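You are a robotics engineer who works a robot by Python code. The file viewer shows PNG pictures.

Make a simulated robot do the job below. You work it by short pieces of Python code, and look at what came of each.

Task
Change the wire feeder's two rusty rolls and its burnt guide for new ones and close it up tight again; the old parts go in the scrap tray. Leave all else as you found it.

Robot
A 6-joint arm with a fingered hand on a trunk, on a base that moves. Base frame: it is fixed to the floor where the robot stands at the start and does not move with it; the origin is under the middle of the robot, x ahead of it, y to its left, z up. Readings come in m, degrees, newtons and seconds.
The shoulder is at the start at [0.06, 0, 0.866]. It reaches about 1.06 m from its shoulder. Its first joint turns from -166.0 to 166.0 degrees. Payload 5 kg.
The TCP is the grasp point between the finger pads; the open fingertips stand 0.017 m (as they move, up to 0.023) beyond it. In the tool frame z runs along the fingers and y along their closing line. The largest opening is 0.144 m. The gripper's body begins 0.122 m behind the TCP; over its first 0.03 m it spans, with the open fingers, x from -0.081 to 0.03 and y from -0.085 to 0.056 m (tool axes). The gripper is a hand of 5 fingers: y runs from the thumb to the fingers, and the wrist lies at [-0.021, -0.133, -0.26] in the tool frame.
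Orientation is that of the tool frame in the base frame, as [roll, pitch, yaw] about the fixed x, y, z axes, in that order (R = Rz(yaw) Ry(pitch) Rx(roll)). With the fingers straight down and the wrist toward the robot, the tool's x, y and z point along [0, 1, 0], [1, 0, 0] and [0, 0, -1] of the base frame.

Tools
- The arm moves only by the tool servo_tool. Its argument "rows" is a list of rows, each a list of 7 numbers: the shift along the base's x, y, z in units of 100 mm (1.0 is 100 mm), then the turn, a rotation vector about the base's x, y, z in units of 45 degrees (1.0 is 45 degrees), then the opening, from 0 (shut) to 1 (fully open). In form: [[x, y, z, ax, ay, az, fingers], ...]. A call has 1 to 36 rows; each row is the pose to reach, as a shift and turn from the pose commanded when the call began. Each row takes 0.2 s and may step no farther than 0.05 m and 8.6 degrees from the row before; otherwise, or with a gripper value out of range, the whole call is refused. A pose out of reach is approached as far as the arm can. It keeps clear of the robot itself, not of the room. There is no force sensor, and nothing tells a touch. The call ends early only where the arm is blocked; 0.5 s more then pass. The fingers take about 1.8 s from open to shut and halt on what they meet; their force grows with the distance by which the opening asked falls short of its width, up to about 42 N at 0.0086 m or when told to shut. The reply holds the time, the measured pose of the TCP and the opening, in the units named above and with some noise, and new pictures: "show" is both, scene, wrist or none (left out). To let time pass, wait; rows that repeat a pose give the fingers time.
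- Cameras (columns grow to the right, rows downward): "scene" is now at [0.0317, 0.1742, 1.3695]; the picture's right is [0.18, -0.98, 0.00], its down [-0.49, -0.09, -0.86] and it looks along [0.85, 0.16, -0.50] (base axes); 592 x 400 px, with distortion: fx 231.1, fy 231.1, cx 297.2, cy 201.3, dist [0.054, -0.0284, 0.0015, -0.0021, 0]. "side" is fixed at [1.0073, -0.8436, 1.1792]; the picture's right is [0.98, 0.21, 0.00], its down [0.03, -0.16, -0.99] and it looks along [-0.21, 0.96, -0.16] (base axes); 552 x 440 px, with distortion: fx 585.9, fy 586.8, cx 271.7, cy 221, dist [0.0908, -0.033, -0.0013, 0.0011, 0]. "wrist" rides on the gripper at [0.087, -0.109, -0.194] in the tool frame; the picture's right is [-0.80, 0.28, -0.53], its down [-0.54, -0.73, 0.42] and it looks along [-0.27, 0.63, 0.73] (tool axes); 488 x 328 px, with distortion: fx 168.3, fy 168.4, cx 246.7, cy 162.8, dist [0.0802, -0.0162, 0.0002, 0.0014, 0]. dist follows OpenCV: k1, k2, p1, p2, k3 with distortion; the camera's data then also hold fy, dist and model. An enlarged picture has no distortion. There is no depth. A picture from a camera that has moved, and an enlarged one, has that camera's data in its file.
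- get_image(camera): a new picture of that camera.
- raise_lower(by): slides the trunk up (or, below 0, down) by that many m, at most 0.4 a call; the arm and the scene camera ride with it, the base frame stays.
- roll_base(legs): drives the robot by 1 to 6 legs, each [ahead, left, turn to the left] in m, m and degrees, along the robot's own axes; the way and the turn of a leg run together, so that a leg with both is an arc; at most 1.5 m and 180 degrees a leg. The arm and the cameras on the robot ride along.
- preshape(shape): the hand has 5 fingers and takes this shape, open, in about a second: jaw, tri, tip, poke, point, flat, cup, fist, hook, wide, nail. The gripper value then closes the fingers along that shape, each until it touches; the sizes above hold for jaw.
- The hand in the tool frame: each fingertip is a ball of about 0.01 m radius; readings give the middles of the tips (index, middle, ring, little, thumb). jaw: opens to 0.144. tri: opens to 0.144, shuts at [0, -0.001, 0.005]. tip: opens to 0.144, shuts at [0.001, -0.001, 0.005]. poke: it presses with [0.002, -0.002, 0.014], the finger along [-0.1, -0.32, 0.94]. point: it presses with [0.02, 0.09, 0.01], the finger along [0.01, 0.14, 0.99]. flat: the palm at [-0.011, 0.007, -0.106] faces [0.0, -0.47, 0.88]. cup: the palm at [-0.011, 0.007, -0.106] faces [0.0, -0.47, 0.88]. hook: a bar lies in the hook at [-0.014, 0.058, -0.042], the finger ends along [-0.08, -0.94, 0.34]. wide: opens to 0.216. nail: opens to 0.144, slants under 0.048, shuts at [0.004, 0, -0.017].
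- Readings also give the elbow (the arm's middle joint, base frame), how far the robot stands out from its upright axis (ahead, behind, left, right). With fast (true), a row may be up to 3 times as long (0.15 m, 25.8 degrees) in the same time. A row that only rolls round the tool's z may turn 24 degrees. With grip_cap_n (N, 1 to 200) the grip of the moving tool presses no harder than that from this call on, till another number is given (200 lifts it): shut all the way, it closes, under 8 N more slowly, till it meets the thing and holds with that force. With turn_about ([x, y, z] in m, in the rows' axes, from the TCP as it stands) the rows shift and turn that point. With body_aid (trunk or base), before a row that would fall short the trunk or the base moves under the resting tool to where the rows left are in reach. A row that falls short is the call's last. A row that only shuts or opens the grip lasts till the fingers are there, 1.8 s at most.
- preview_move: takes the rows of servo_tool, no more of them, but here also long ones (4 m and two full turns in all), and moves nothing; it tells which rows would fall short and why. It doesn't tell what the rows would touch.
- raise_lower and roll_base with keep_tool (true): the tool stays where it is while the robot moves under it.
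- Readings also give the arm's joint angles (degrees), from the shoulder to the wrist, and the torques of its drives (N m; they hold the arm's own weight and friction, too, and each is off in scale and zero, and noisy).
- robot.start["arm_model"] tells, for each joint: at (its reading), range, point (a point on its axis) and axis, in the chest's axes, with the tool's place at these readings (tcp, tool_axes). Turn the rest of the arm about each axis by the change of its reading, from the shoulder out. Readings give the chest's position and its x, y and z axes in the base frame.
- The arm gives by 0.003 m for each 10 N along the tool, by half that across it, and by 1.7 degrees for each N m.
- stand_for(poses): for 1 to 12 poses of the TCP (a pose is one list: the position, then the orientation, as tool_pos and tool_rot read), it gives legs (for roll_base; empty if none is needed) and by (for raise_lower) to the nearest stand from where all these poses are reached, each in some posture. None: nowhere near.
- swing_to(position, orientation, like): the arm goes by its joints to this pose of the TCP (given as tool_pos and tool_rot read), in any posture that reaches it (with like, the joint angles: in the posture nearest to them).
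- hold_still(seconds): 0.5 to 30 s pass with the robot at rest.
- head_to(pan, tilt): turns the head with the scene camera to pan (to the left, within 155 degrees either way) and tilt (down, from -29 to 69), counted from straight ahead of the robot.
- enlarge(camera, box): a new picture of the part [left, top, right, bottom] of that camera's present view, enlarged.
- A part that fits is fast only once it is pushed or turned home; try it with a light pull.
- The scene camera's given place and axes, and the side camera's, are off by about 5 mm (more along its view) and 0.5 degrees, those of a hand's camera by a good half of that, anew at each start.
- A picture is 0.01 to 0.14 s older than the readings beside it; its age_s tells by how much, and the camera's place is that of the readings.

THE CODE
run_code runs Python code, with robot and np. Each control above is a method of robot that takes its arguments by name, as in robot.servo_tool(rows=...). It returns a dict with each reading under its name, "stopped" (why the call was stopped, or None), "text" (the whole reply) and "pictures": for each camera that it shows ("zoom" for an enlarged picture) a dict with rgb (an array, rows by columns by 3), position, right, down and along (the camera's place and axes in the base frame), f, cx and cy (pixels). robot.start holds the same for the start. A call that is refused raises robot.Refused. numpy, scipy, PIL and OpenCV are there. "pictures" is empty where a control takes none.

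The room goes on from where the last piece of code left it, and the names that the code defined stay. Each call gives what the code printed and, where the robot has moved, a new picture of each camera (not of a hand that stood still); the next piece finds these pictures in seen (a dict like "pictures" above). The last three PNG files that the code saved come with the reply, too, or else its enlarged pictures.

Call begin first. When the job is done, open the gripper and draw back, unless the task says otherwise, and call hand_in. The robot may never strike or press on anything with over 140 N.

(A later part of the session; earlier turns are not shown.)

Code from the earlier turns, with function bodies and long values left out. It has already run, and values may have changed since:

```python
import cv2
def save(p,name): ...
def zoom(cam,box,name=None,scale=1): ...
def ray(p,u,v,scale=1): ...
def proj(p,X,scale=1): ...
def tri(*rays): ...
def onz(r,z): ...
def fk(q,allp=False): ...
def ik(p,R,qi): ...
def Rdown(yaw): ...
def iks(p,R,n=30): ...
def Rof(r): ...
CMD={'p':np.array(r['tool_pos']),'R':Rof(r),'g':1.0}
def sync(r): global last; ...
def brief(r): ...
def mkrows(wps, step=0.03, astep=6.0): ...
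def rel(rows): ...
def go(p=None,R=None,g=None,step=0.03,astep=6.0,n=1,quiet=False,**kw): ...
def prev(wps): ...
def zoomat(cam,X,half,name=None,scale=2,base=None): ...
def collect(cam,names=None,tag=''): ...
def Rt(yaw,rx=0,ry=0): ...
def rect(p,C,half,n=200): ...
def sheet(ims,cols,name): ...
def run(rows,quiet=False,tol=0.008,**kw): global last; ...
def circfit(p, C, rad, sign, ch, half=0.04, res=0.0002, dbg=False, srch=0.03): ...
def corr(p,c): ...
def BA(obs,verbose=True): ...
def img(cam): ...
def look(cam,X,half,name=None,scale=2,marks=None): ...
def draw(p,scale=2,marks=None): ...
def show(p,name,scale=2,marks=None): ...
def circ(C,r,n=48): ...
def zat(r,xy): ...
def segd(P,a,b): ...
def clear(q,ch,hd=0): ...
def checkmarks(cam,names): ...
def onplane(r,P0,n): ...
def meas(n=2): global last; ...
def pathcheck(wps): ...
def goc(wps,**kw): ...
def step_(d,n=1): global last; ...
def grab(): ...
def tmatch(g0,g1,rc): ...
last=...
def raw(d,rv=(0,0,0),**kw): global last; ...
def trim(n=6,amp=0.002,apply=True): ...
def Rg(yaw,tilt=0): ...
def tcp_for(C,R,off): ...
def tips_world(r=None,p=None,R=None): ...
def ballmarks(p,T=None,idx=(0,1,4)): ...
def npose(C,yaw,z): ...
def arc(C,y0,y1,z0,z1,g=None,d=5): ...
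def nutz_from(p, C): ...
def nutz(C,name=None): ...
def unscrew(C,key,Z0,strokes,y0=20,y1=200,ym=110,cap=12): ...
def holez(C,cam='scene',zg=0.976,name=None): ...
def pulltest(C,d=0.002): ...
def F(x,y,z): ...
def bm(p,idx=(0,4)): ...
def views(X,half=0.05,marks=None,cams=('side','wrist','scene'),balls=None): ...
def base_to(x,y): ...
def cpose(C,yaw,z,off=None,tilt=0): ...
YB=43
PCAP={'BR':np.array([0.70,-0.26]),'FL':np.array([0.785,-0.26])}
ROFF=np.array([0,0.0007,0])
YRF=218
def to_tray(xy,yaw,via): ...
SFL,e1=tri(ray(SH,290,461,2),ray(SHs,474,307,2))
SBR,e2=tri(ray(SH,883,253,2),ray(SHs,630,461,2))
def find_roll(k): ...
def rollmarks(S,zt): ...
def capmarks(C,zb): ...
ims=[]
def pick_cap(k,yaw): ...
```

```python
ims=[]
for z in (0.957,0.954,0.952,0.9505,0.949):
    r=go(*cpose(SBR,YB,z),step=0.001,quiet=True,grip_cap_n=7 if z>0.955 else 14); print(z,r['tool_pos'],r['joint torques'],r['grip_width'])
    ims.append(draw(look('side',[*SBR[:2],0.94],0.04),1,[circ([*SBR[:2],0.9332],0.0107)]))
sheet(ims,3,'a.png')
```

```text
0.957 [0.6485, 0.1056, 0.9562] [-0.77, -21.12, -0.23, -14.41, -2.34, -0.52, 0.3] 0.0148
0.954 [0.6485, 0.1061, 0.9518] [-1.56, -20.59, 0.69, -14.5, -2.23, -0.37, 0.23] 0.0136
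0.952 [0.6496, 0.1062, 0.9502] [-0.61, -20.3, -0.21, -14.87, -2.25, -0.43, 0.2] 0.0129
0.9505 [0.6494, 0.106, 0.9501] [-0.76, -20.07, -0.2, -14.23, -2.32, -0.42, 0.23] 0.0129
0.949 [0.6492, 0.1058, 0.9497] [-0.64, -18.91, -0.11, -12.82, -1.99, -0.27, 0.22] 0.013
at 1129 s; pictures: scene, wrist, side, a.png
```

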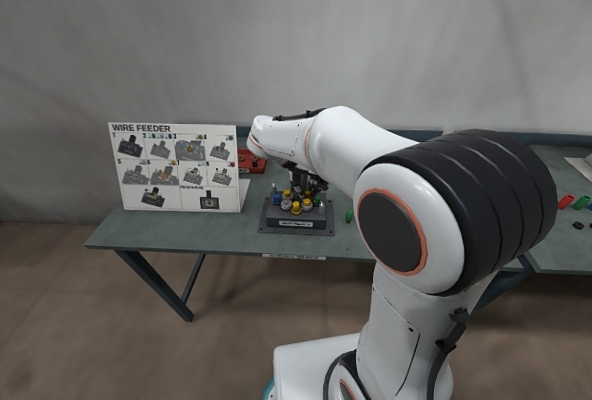

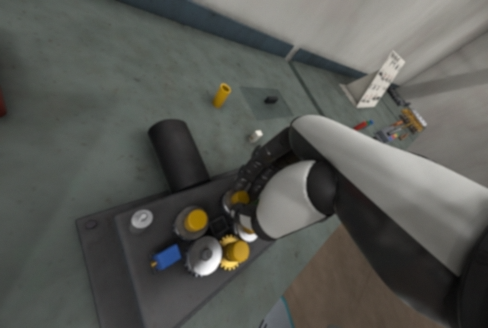

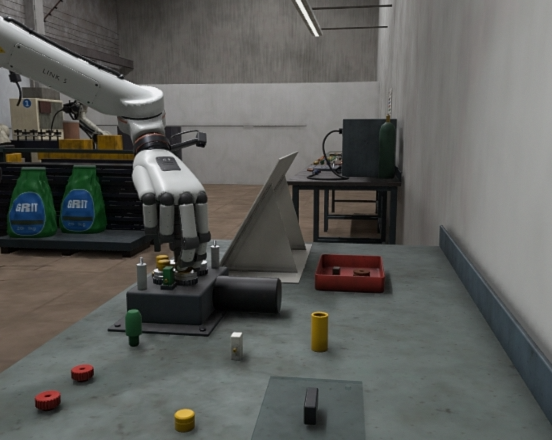

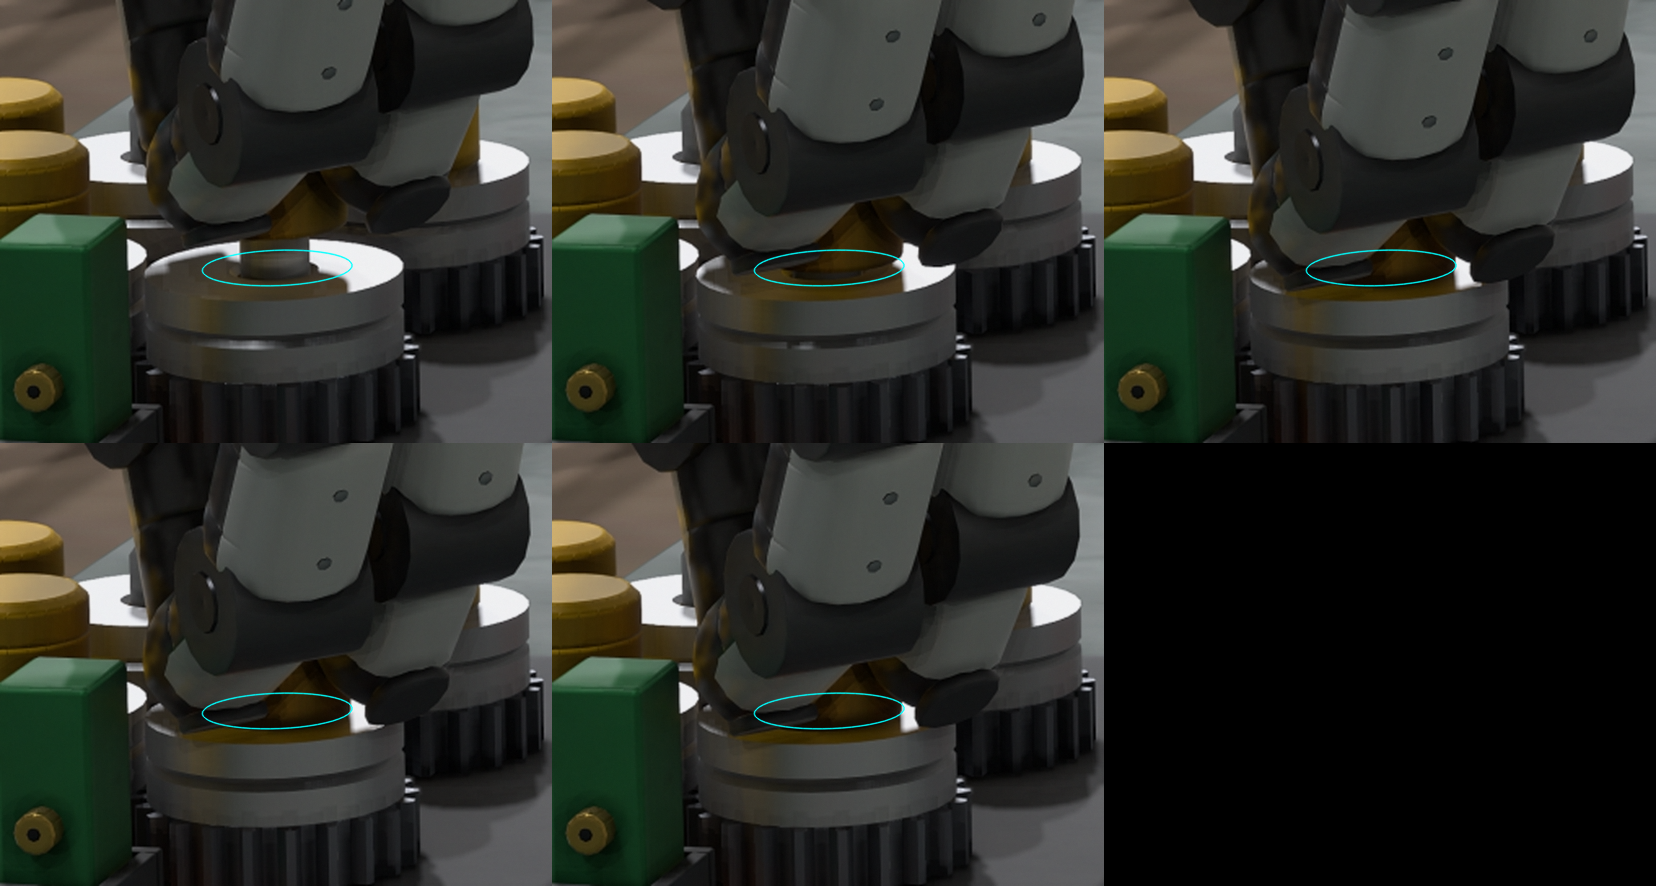

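```python
import inspect
print(CMD)
print({k:last[k] for k in last if k not in ('pictures','text')})
views(np.array([SBR[0],SBR[1],0.94]),0.045,capmarks(SBR,0.933),('side','scene'))
```

```text
{'p': array([0.6501, 0.1067, 0.949 ]), 'R': array([[ 0.7314,  0.682 ,  0.    ],
       [ 0.682 , -0.7314, -0.    ],
       [ 0.    ,  0.    , -1.    ]]), 'g': 0.0}
{'stopped': None, 'clock': 1128.7, 'tool_pos': [0.6492, 0.1058, 0.9497], 'tool_rot': [179.7, -0.3, 43.1], 'grip_width': 0.013, 'shape': 'tri', 'fingertips': [[0.0122, 0.0167, 0.0062], [-0.0127, 0.0138, 0.0048], [-0.036, -0.0052, -0.0929], [-0.0534, -0.0084, -0.1002], [0.0006, -0.0167, 0.0036]], 'joint angles': [-18.0, 4.9, 0.0, 110.4, -62.6, 75.4, 77.7], 'joint torques': [-0.64, -18.91, -0.11, -12.82, -1.99, -0.27, 0.22], 'elbow': [0.2142, -0.0255, 1.3487], "joints allow a turn about the tool's z of": [160.0, -50.0], 'trunk travel left (down, up)': [-0.409, 0.181], 'robot x, y, heading': [0.0968, -0.0835, 15.1], 'stands out': [0.632, 0.319, 0.319, 0.319], 'chest position': [0.0999, -0.0781, 1.0005], 'chest axes': [[0.9652, 0.2615, -0.0006], [-0.2615, 0.9652, -0.0007], [0.0004, 0.0008, 1.0]], 'head pan, tilt': [-8.0, 45.0]}
at 1129 s; pictures: a.png, b.png
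```

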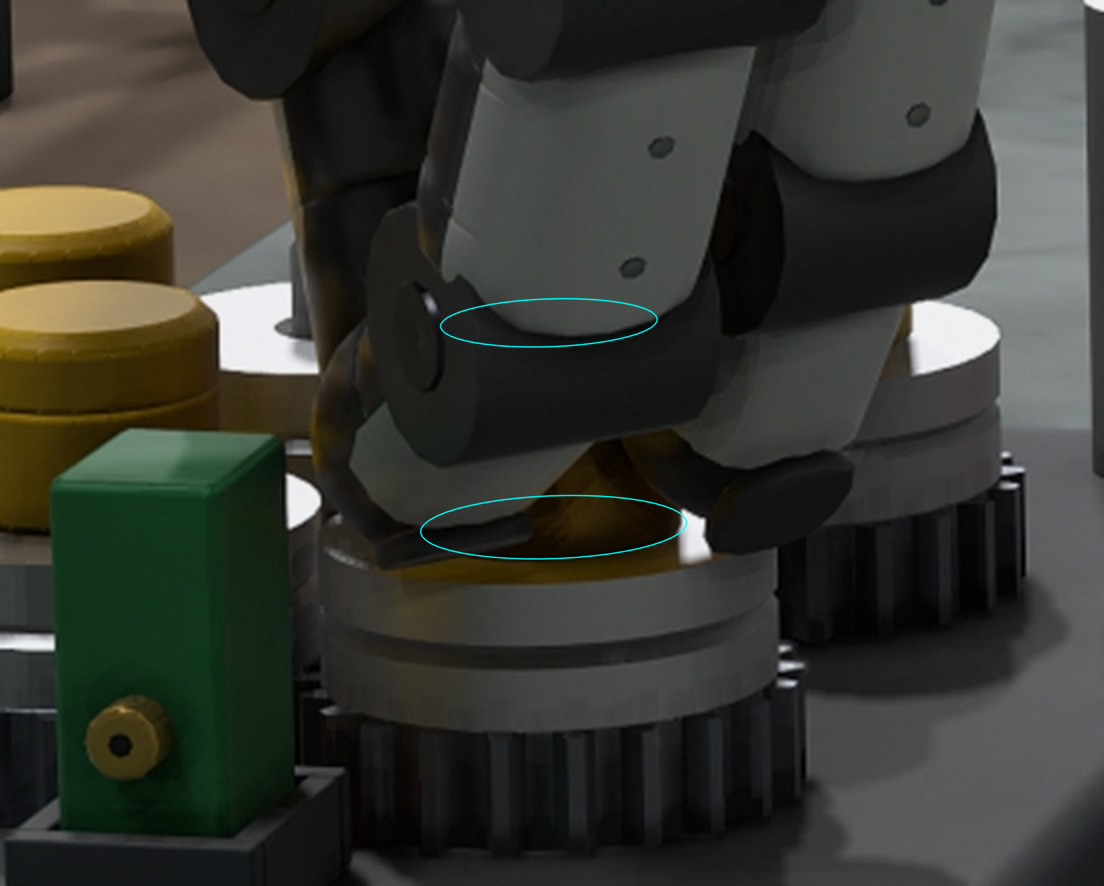

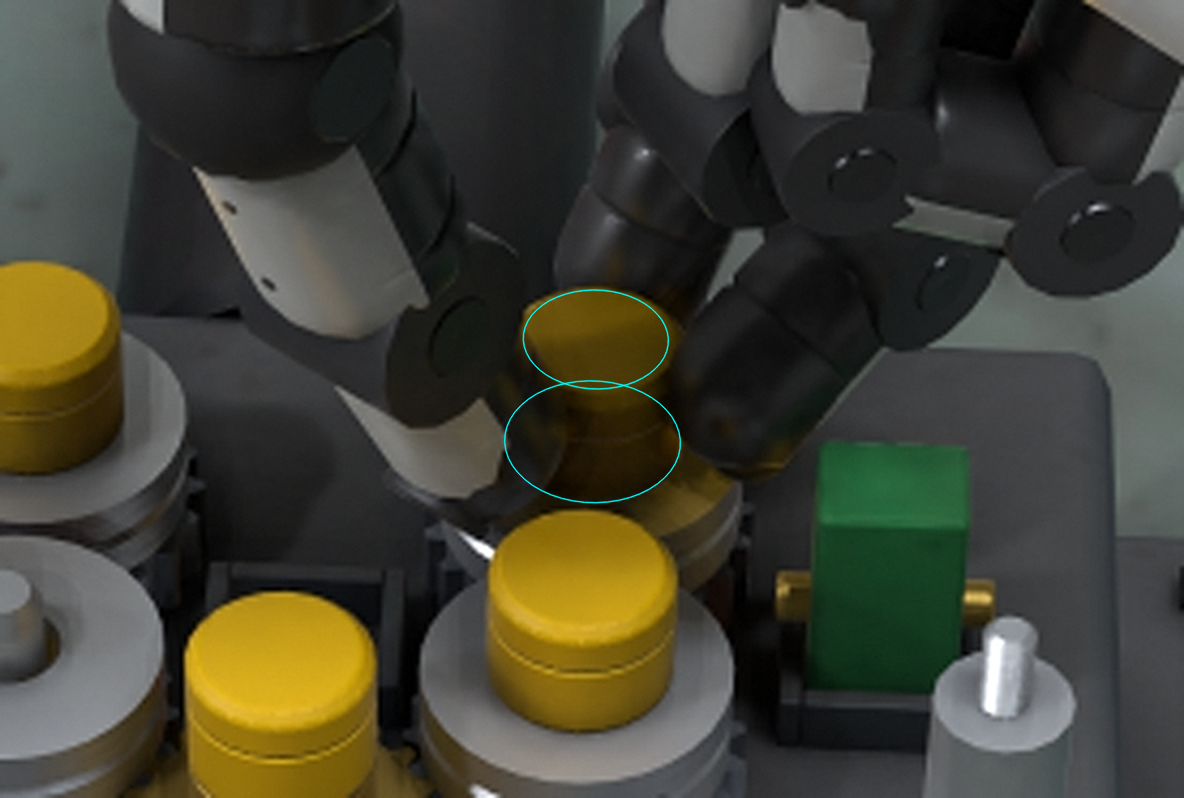

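```python
r=raw([0,0,0.001]); print(r['joint torques'],r['tool_pos'])
r=go(g=0.22); r=go(n=2); print(r['joint torques'],r['tool_pos'])
go(*cpose(SBR,YB,0.99),step=0.008); trim()
views(np.array([SBR[0],SBR[1],0.94]),0.045,capmarks(SBR,0.933),('side','scene'))
```

```text
[-0.4, -17.96, -0.55, -13.41, -1.91, -0.09, 0.18] [0.6492, 0.1058, 0.9498]
t 1130.5 pos [0.6478 0.1052 0.9488] rot [179.9, -0.2, 42.9] w 0.0297 q [-18.0, 5.0, 0.0, 110.3, -62.5, 75.5, 77.6] stop None
t 1131.2 pos [0.6478 0.1052 0.9489] rot [179.9, -0.2, 42.9] w 0.0301 q [-18.0, 5.0, 0.0, 110.3, -62.5, 75.5, 77.6] stop None
[-0.65, -20.53, 0.31, -15.25, -2.41, -0.4, 0.17] [0.6478, 0.1052, 0.9489]
t 1132.9 pos [0.6481 0.1062 0.9888] rot [179.8, -0.3, 42.9] w 0.0301 q [-18.0, 3.1, 0.0, 106.7, -62.8, 80.7, 71.9] stop None
trim [1.  1.  0.6] [-0.07  0.23  0.1 ]
at 1137 s; pictures: scene, wrist, side, a.png, b.png
```

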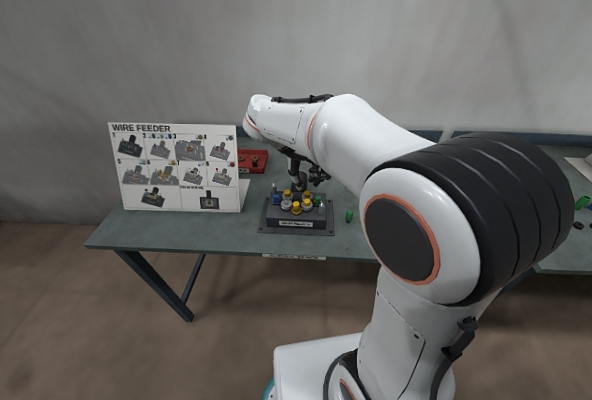

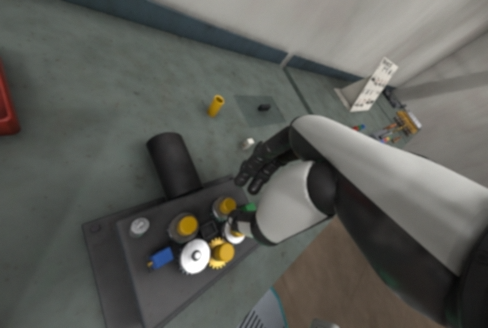

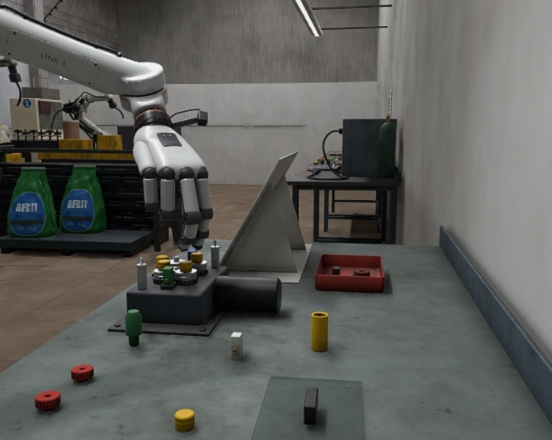

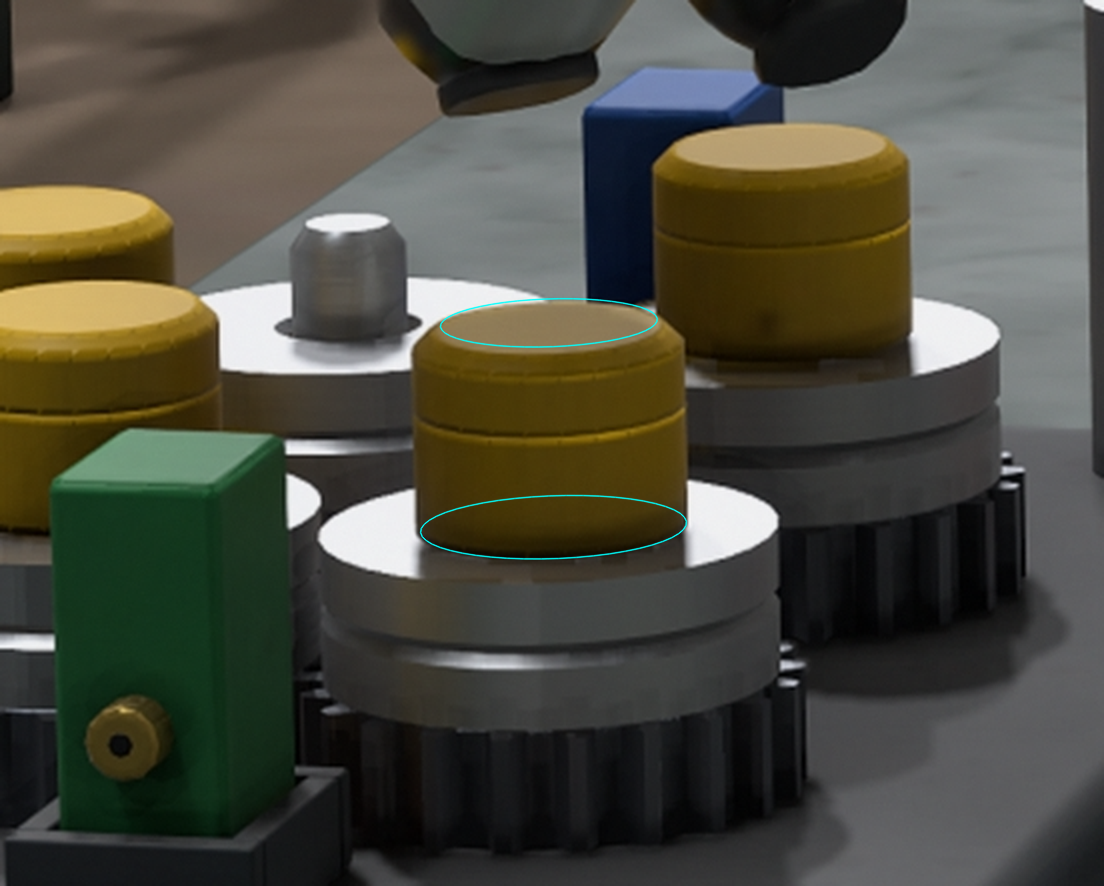

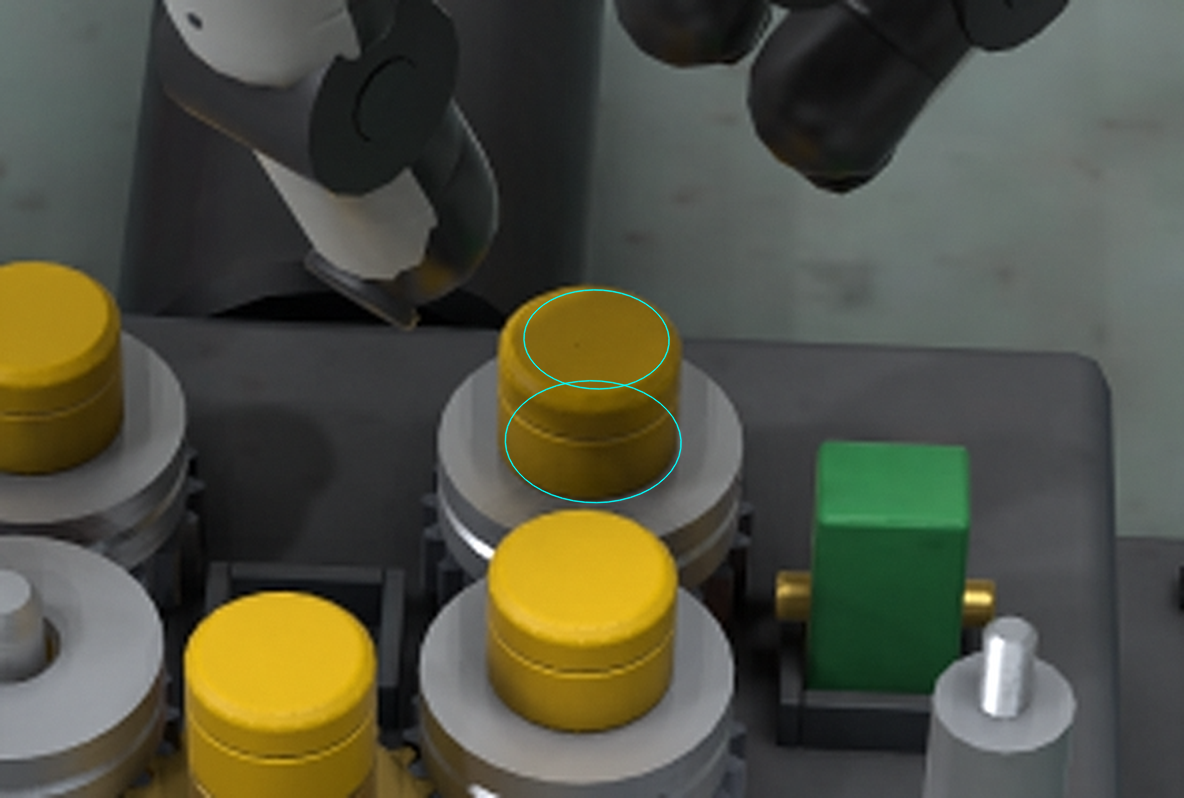

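```python
from PIL import Image
r=robot.enlarge(camera='scene',box=[105,118,180,170]); Image.fromarray(r['pictures']['zoom']['rgb']).resize((1200,832),Image.LANCZOS).save('a.png')
r=robot.enlarge(camera='scene',box=[170,118,245,170]); Image.fromarray(r['pictures']['zoom']['rgb']).resize((1200,832),Image.LANCZOS).save('b.png')
r=robot.enlarge(camera='scene',box=[112,155,245,215]); im=Image.fromarray(r['pictures']['zoom']['rgb']); im.resize((im.width*2,im.height*2),Image.LANCZOS).save('c.png')
```

```text
at 1137 s; pictures: a.png, b.png, c.png
```

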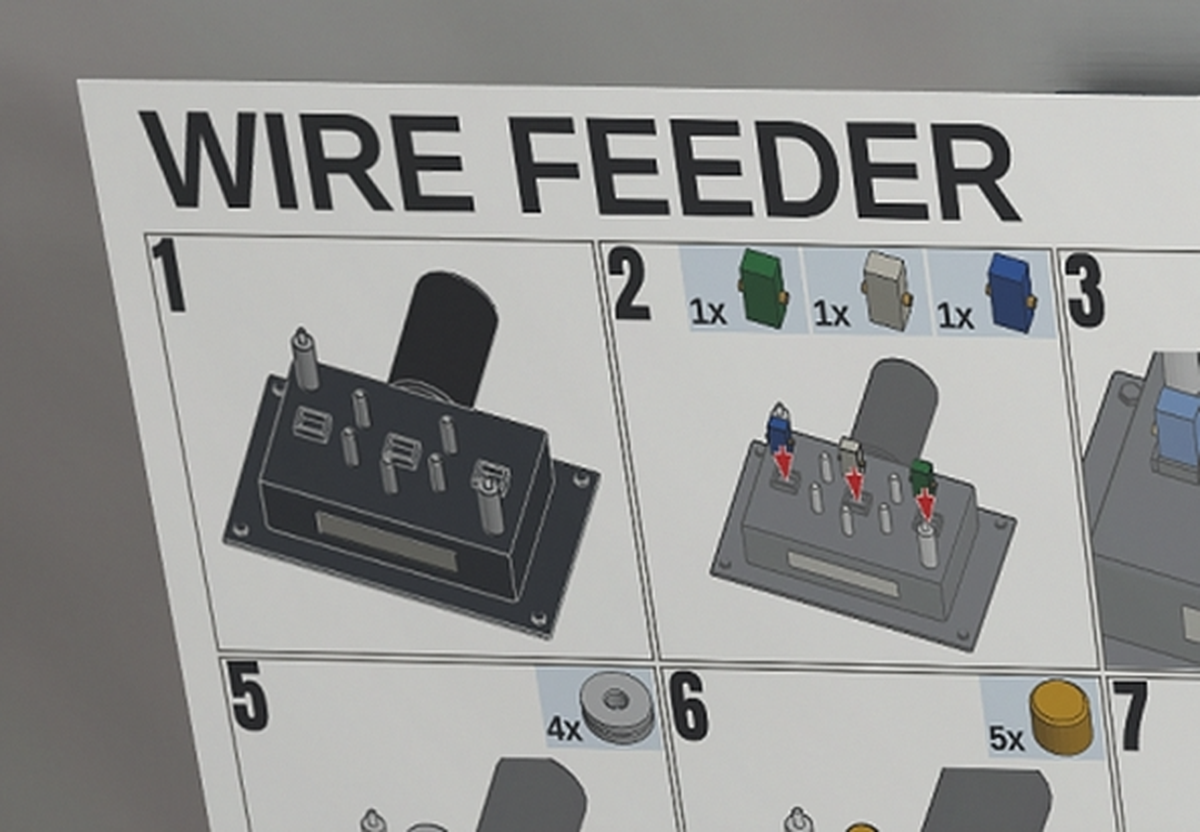

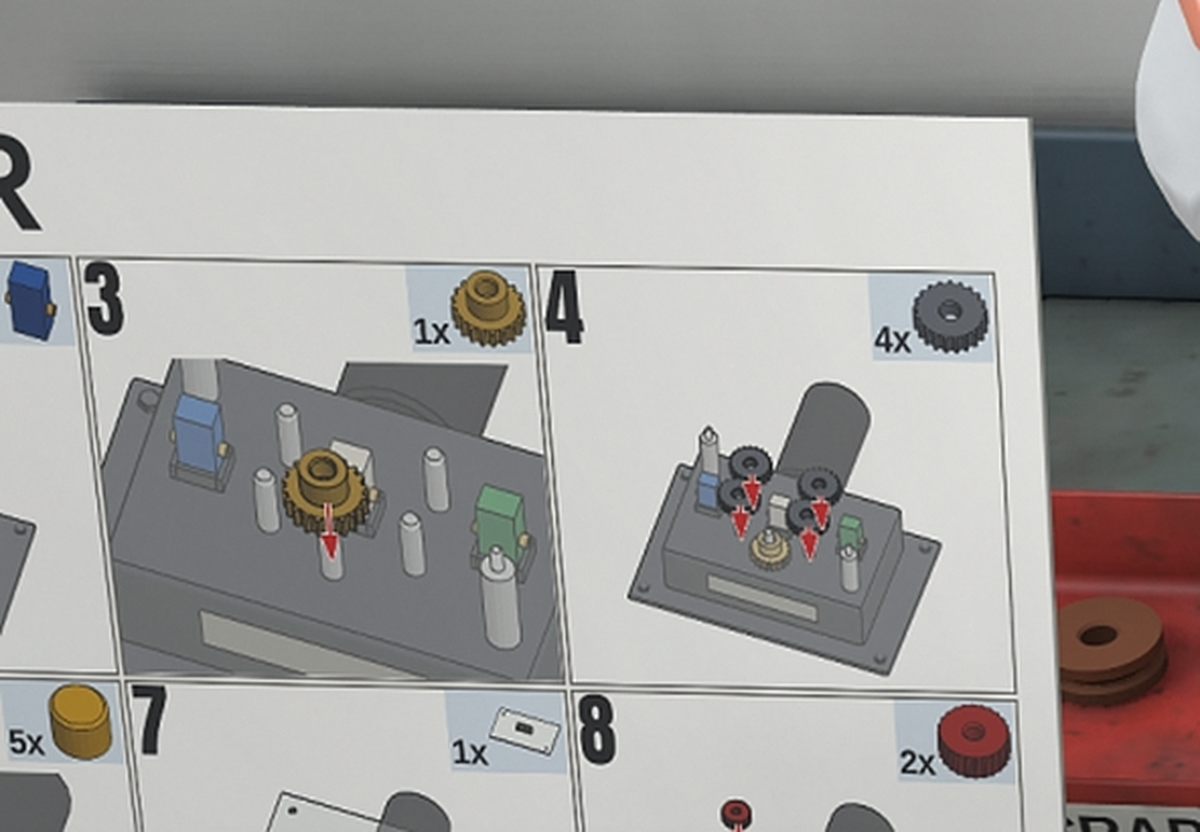

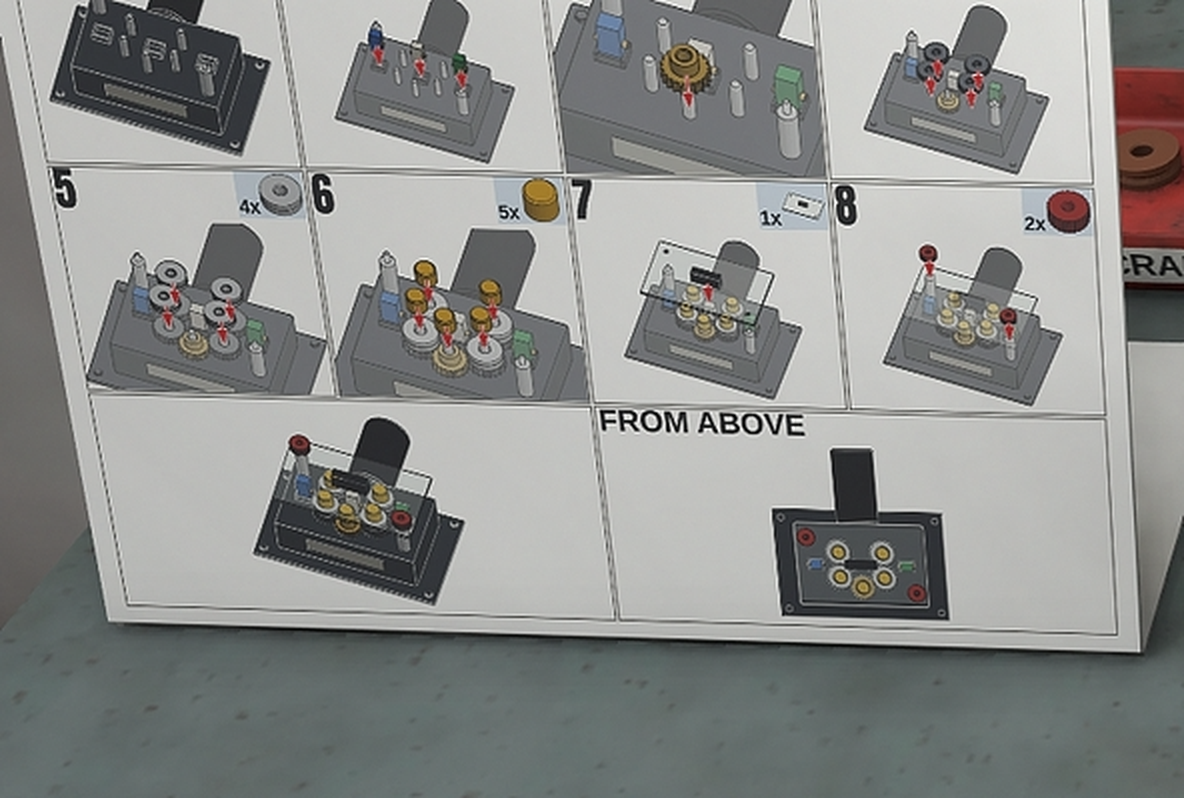

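```python
r=go(g=0.0,grip_cap_n=7); r=go(n=2); print(r['fingertips'])
R=Rg(YB)
def press(C,R,zs,off=(0.002,0,0),stop=0.004):
    for z in zs:
        p=tcp_for([C[0],C[1],z],R,off)
        r=go(p,R,step=0.004,n=2,quiet=True)
        e=np.array(r['tool_pos'])-CMD['p']
        print('z %.4f'%z,(e*1e3).round(1),r['joint torques'],r['grip_width'])
        if e[2]>stop: break
press(SBR,R,[0.975,0.971,0.968,0.966,0.964,0.962,0.960])
views(np.array([SBR[0],SBR[1],0.95]),0.045,capmarks(SBR,0.933),('side','scene'))
```

```text
t 1138.1 pos [0.6499 0.1061 0.9896] rot [-179.8, 0.2, 43.0] w 0.0 q [-17.9, 3.6, 0.0, 105.9, -62.6, 81.5, 70.9] stop None
t 1139.0 pos [0.6499 0.1061 0.9896] rot [-179.8, 0.2, 43.0] w 0.0 q [-18.0, 3.6, 0.0, 105.9, -62.7, 81.5, 70.9] stop None
[[0.0122, 0.0051, 0.0051], [-0.0118, 0.0047, 0.0054], [-0.0341, -0.0089, -0.0914], [-0.0522, -0.0075, -0.0987], [0.0006, -0.0083, 0.0032]]
z 0.9750 [-0.1  0.5 -0.4] [-0.67, -20.53, -0.45, -15.55, -2.36, -0.69, 0.27] 0.0
z 0.9710 [-0.9 -0.3  0.3] [-1.32, -19.84, -0.21, -15.12, -2.53, -0.45, 0.27] 0.0
z 0.9680 [ 0.8  0.3 -0.6] [-1.52, -20.4, 0.18, -15.43, -2.45, -0.67, 0.26] 0.0
z 0.9660 [-0.3  0.7  0.1] [-0.45, -20.45, -0.07, -15.16, -2.32, -0.69, 0.33] 0.0
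z 0.9640 [-0.8  0.2  0.7] [-0.94, -20.35, 0.05, -14.32, -2.08, -0.43, 0.21] 0.0
z 0.9620 [-0.9 -0.   2.5] [-0.4, -18.56, 0.12, -13.68, -1.85, -0.4, 0.18] 0.0
z 0.9600 [0.6 1.3 3.1] [-1.33, -17.4, 0.65, -12.4, -1.36, -0.03, 0.06] 0.0
at 1144 s; pictures: scene, wrist, side, a.png, b.png
```

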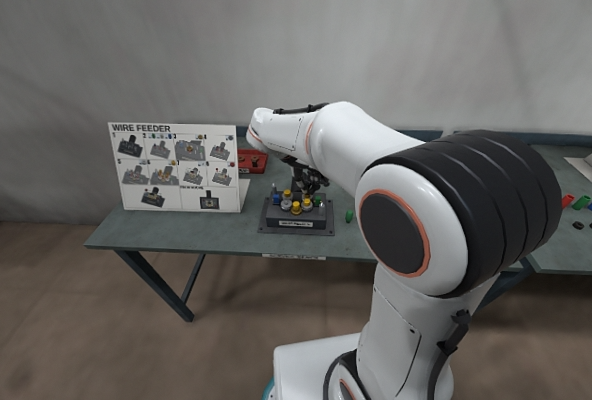

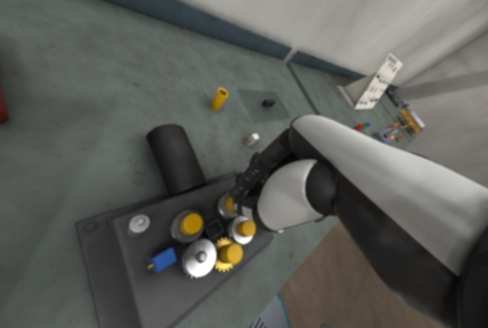

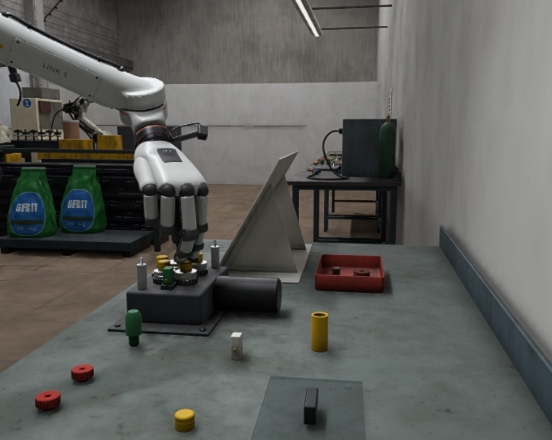

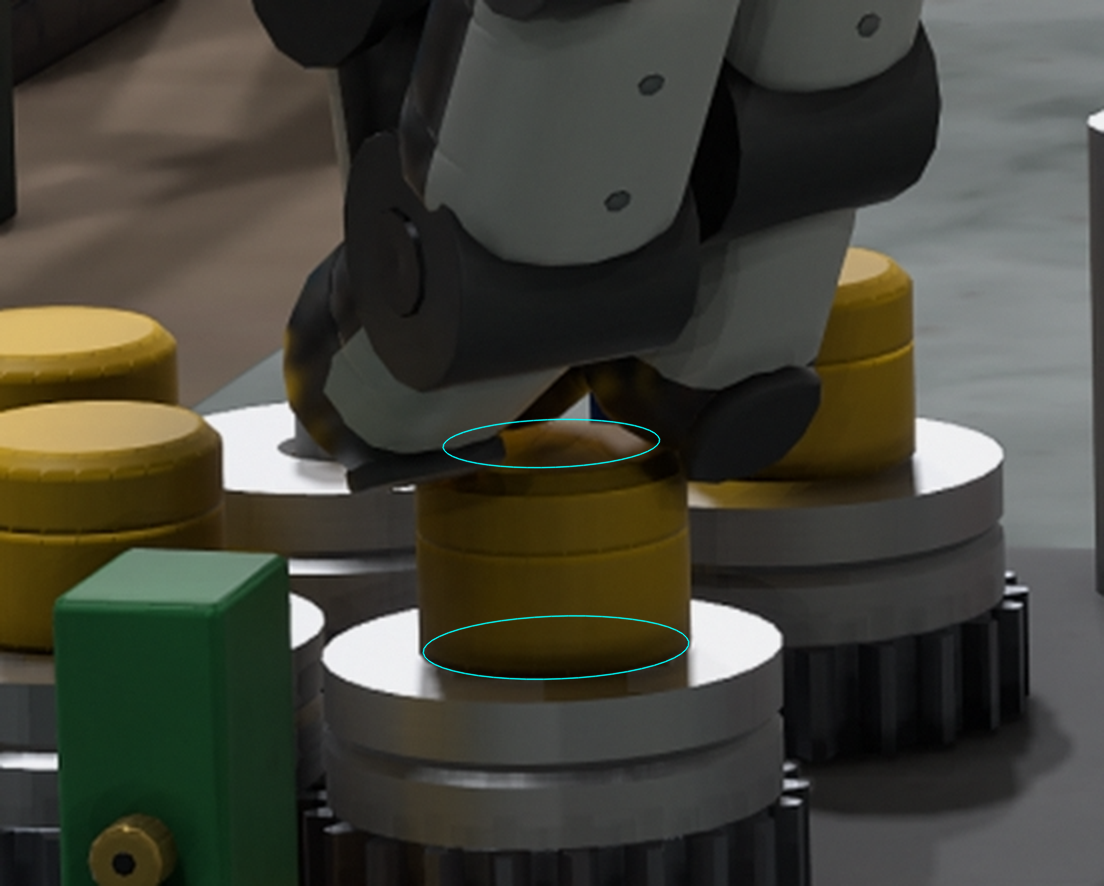

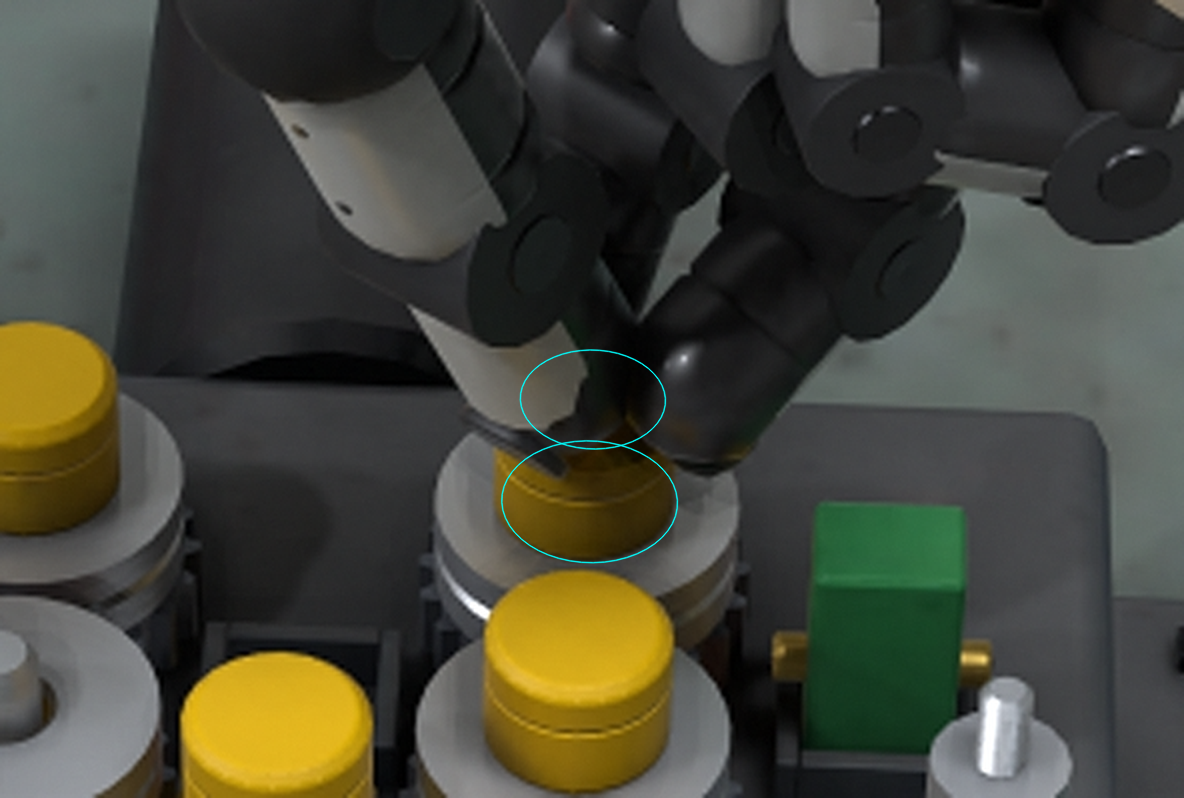

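```python
press(SBR,R,[0.9585,0.957],stop=0.0065)
pA=look('side',np.array([SBR[0],SBR[1],0.94]),0.03,'a.png',marks=capmarks(SBR,0.933))
go(*cpose(SBR,YB,0.975),step=0.005)
go(g=0.22); go(*cpose(SBR,YB,0.9505),step=0.004,n=2)
r=go(g=0.0,grip_cap_n=14); r=go(n=3); print(r['fingertips'],r['joint torques'])
pB=look('scene',np.array([SBR[0],SBR[1],0.94]),0.03,'b.png',marks=capmarks(SBR,0.933))
for dz in (0.001,0.002):
    r=go(*cpose(SBR,YB,0.9505+dz),n=2); print(r['joint torques'])
pC=look('scene',np.array([SBR[0],SBR[1],0.94]),0.03,'c.png',marks=capmarks(SBR,0.933))
```

```text
z 0.9585 [1.  1.  4.5] [-1.13, -16.86, 0.17, -11.86, -1.31, -0.06, 0.14] 0.0
z 0.9570 [ 0.4 -0.2  5.3] [-1.41, -14.49, -0.1, -10.29, -0.84, -0.04, 0.1] 0.0
t 1147.6 pos [0.6513 0.1073 0.9749] rot [-179.9, 0.3, 43.0] w 0.0 q [-17.9, 4.3, 0.0, 107.1, -62.5, 79.5, 72.9] stop None
t 1149.0 pos [0.6511 0.107  0.9752] rot [-179.9, 0.2, 43.0] w 0.0328 q [-17.9, 4.3, 0.0, 107.2, -62.4, 79.5, 72.9] stop None
t 1151.0 pos [0.6511 0.108  0.9507] rot [-179.9, 0.3, 43.0] w 0.0328 q [-17.9, 5.5, 0.0, 109.3, -62.3, 76.3, 76.5] stop None
t 1152.3 pos [0.6513 0.108  0.9506] rot [-179.8, 0.2, 43.0] w 0.0154 q [-17.9, 5.5, 0.0, 109.3, -62.3, 76.2, 76.5] stop None
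t 1153.2 pos [0.6511 0.1083 0.9507] rot [-179.8, 0.3, 43.1] w 0.0132 q [-17.9, 5.5, 0.0, 109.3, -62.3, 76.3, 76.4] stop None
[[0.0115, 0.0145, 0.0054], [-0.0131, 0.0161, 0.006], [-0.0348, -0.0093, -0.0895], [-0.0527, -0.0091, -0.0981], [-0.0003, -0.0177, 0.0042]] [-0.6, -20.28, -0.34, -14.95, -2.53, -0.27, 0.22]
t 1154.0 pos [0.6509 0.1083 0.9511] rot [-179.8, 0.3, 43.1] w 0.0132 q [-17.9, 5.4, 0.0, 109.3, -62.3, 76.3, 76.4] stop None
[-0.17, -21.66, 0.05, -15.88, -2.66, -0.23, 0.22]
t 1154.5 pos [0.6508 0.1081 0.9511] rot [-179.9, 0.3, 43.1] w 0.0125 q [-17.9, 5.4, 0.0, 109.4, -62.3, 76.4, 76.4] stop None
[-0.73, -22.38, -0.13, -16.53, -2.73, -0.4, 0.23]
at 1155 s; pictures: scene, wrist, side, a.png, b.png, c.png
```

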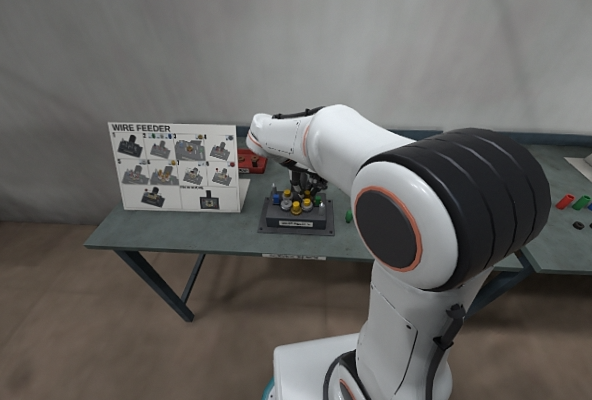

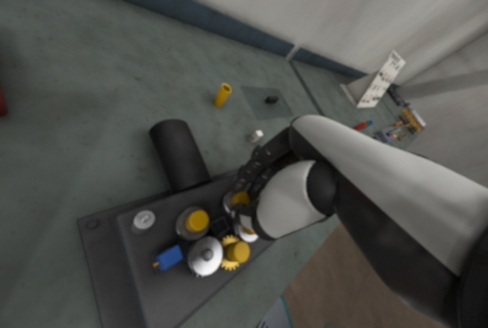

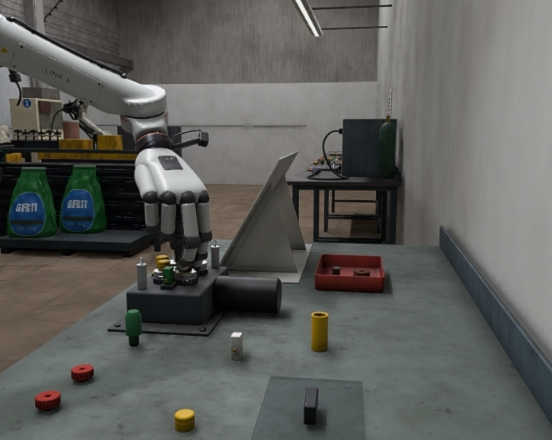

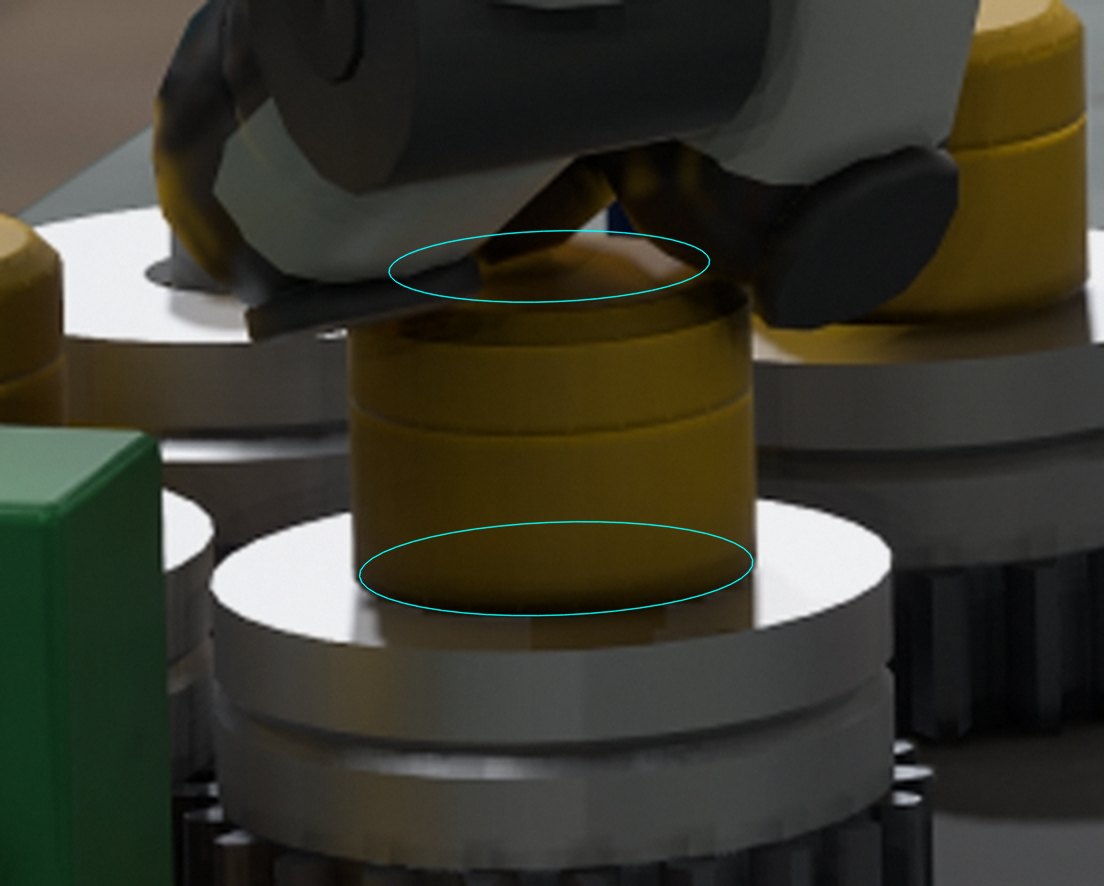

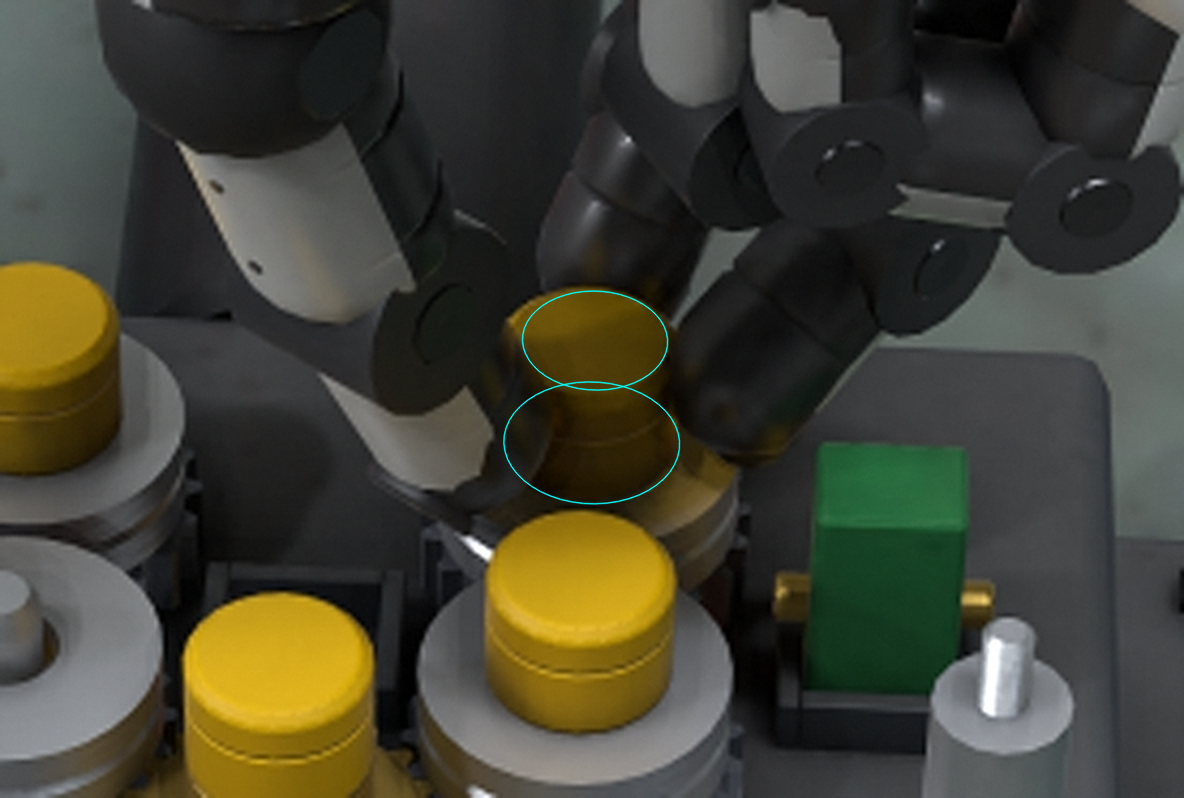

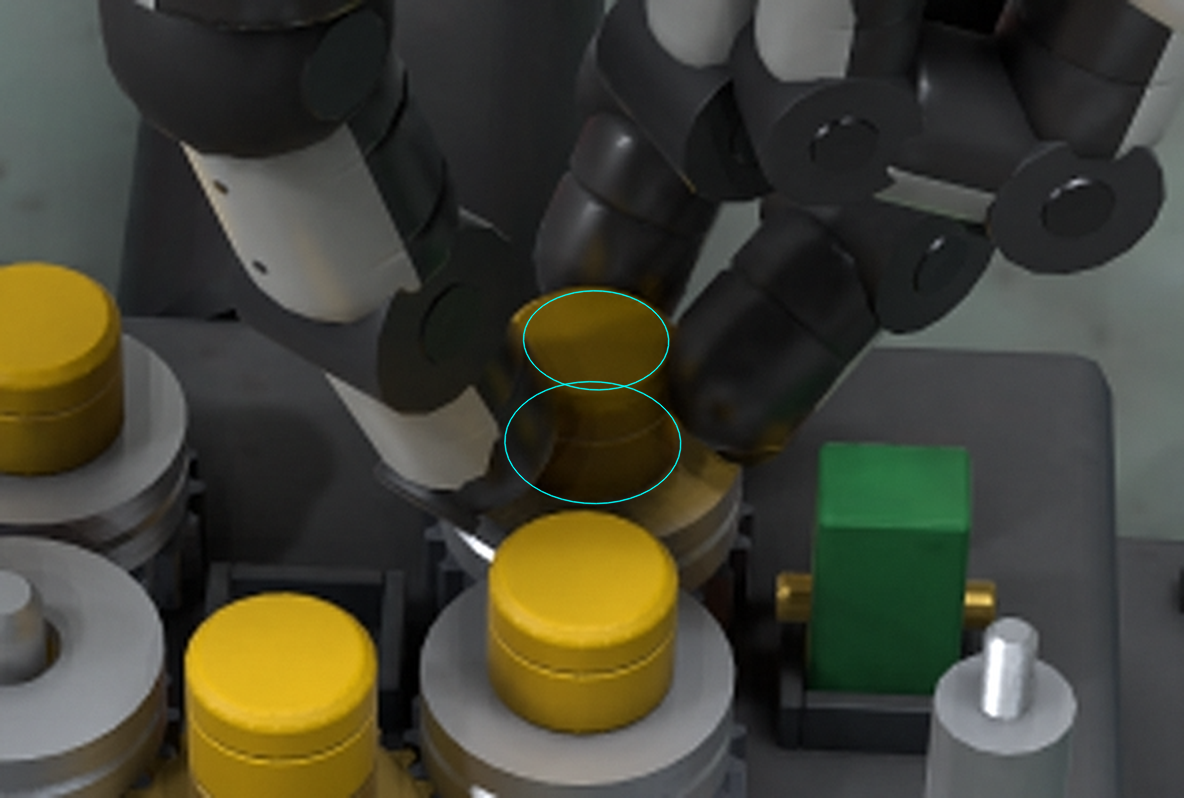

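```python
go(*cpose(SBR,YB,0.950),n=2); go(g=0.22); go(n=1)
go(*cpose(SBR,YB,1.0),step=0.008)
look('side',np.array([SBR[0],SBR[1],0.94]),0.03,'a.png',marks=capmarks(SBR,0.933))
goc([(np.array([0.70,-0.05,1.01]),Rg(70),0.22),(*cpose(PCAP['FL'],90,0.99),None)])
pick_cap('FL',90)
look('side',np.array([*PCAP['FL'],0.875]),0.04,'b.png')
```

```text
t 1155.5 pos [0.6509 0.108  0.9507] rot [-179.9, 0.2, 43.1] w 0.0124 q [-17.9, 5.4, 0.0, 109.4, -62.3, 76.2, 76.6] stop None
t 1157.0 pos [0.6501 0.1062 0.9503] rot [-179.9, 0.2, 43.1] w 0.0327 q [-17.9, 5.4, 0.0, 109.5, -62.3, 76.2, 76.6] stop None
t 1157.3 pos [0.6501 0.1063 0.9503] rot [-179.9, 0.2, 43.1] w 0.0327 q [-17.9, 5.4, 0.0, 109.5, -62.3, 76.2, 76.6] stop None
t 1159.1 pos [0.6502 0.1061 1.0009] rot [-179.9, 0.2, 43.1] w 0.0327 q [-17.8, 3.1, 0.0, 104.9, -62.8, 82.7, 69.4] stop None
ik err 0.0000 card clear 0.167 qmin [-14.  -5.   0.  91. -61.  40. -49.] qmax [ 39.  16.   0. 113.  10.  76.  66.]
t 1162.9 pos [ 0.7817 -0.2592  0.9893] rot [179.9, 0.3, 90.0] w 0.0327 q [39.0, 15.4, 0.0, 91.5, 9.3, 47.0, -48.7] stop None
ik err 0.0000 card clear 0.493 qmin [ 39.  16.   0.  92.  10.  35. -54.] qmax [ 39.  20.   0.  99.  20.  46. -49.]
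t 1164.2 pos [ 0.7834 -0.2598  0.8967] rot [-179.8, 0.4, 90.0] w 0.0327 q [38.9, 20.0, 0.0, 98.5, 19.6, 34.6, -53.5] stop None
trim [-0.1  0.2 -0.6] [ 0.4 -0.1  0. ]
t 1169.8 pos [ 0.7823 -0.2599  0.8666] rot [-179.8, -0.1, 90.0] w 0.0328 q [39.2, 22.0, 0.0, 100.1, 24.5, 31.5, -57.1] stop None
[-1.2, -26.68, 0.02, -14.86, 0.64, -1.03, 0.07]
t 1171.1 pos [ 0.7823 -0.2599  0.8679] rot [-179.7, -0.1, 90.0] w 0.0111 q [39.2, 22.0, 0.0, 100.0, 24.2, 31.7, -56.9] stop None
t 1172.2 pos [ 0.7825 -0.26    0.8675] rot [-179.8, -0.1, 90.0] w 0.0127 q [39.2, 22.0, 0.0, 100.0, 24.3, 31.6, -57.0] stop None
[[0.0114, 0.016, 0.0054], [-0.0111, 0.0168, 0.0046], [-0.0369, -0.0083, -0.0917], [-0.0521, -0.008, -0.0998], [-0.0004, -0.0182, 0.0045]]
t 1173.6 pos [ 0.7837 -0.2616  0.885 ] rot [-179.9, -0.1, 90.0] w 0.0127 q [39.2, 20.9, 0.0, 99.0, 21.8, 33.6, -55.4] stop None
at 1174 s; pictures: scene, wrist, side, a.png, c.png, b.png
```

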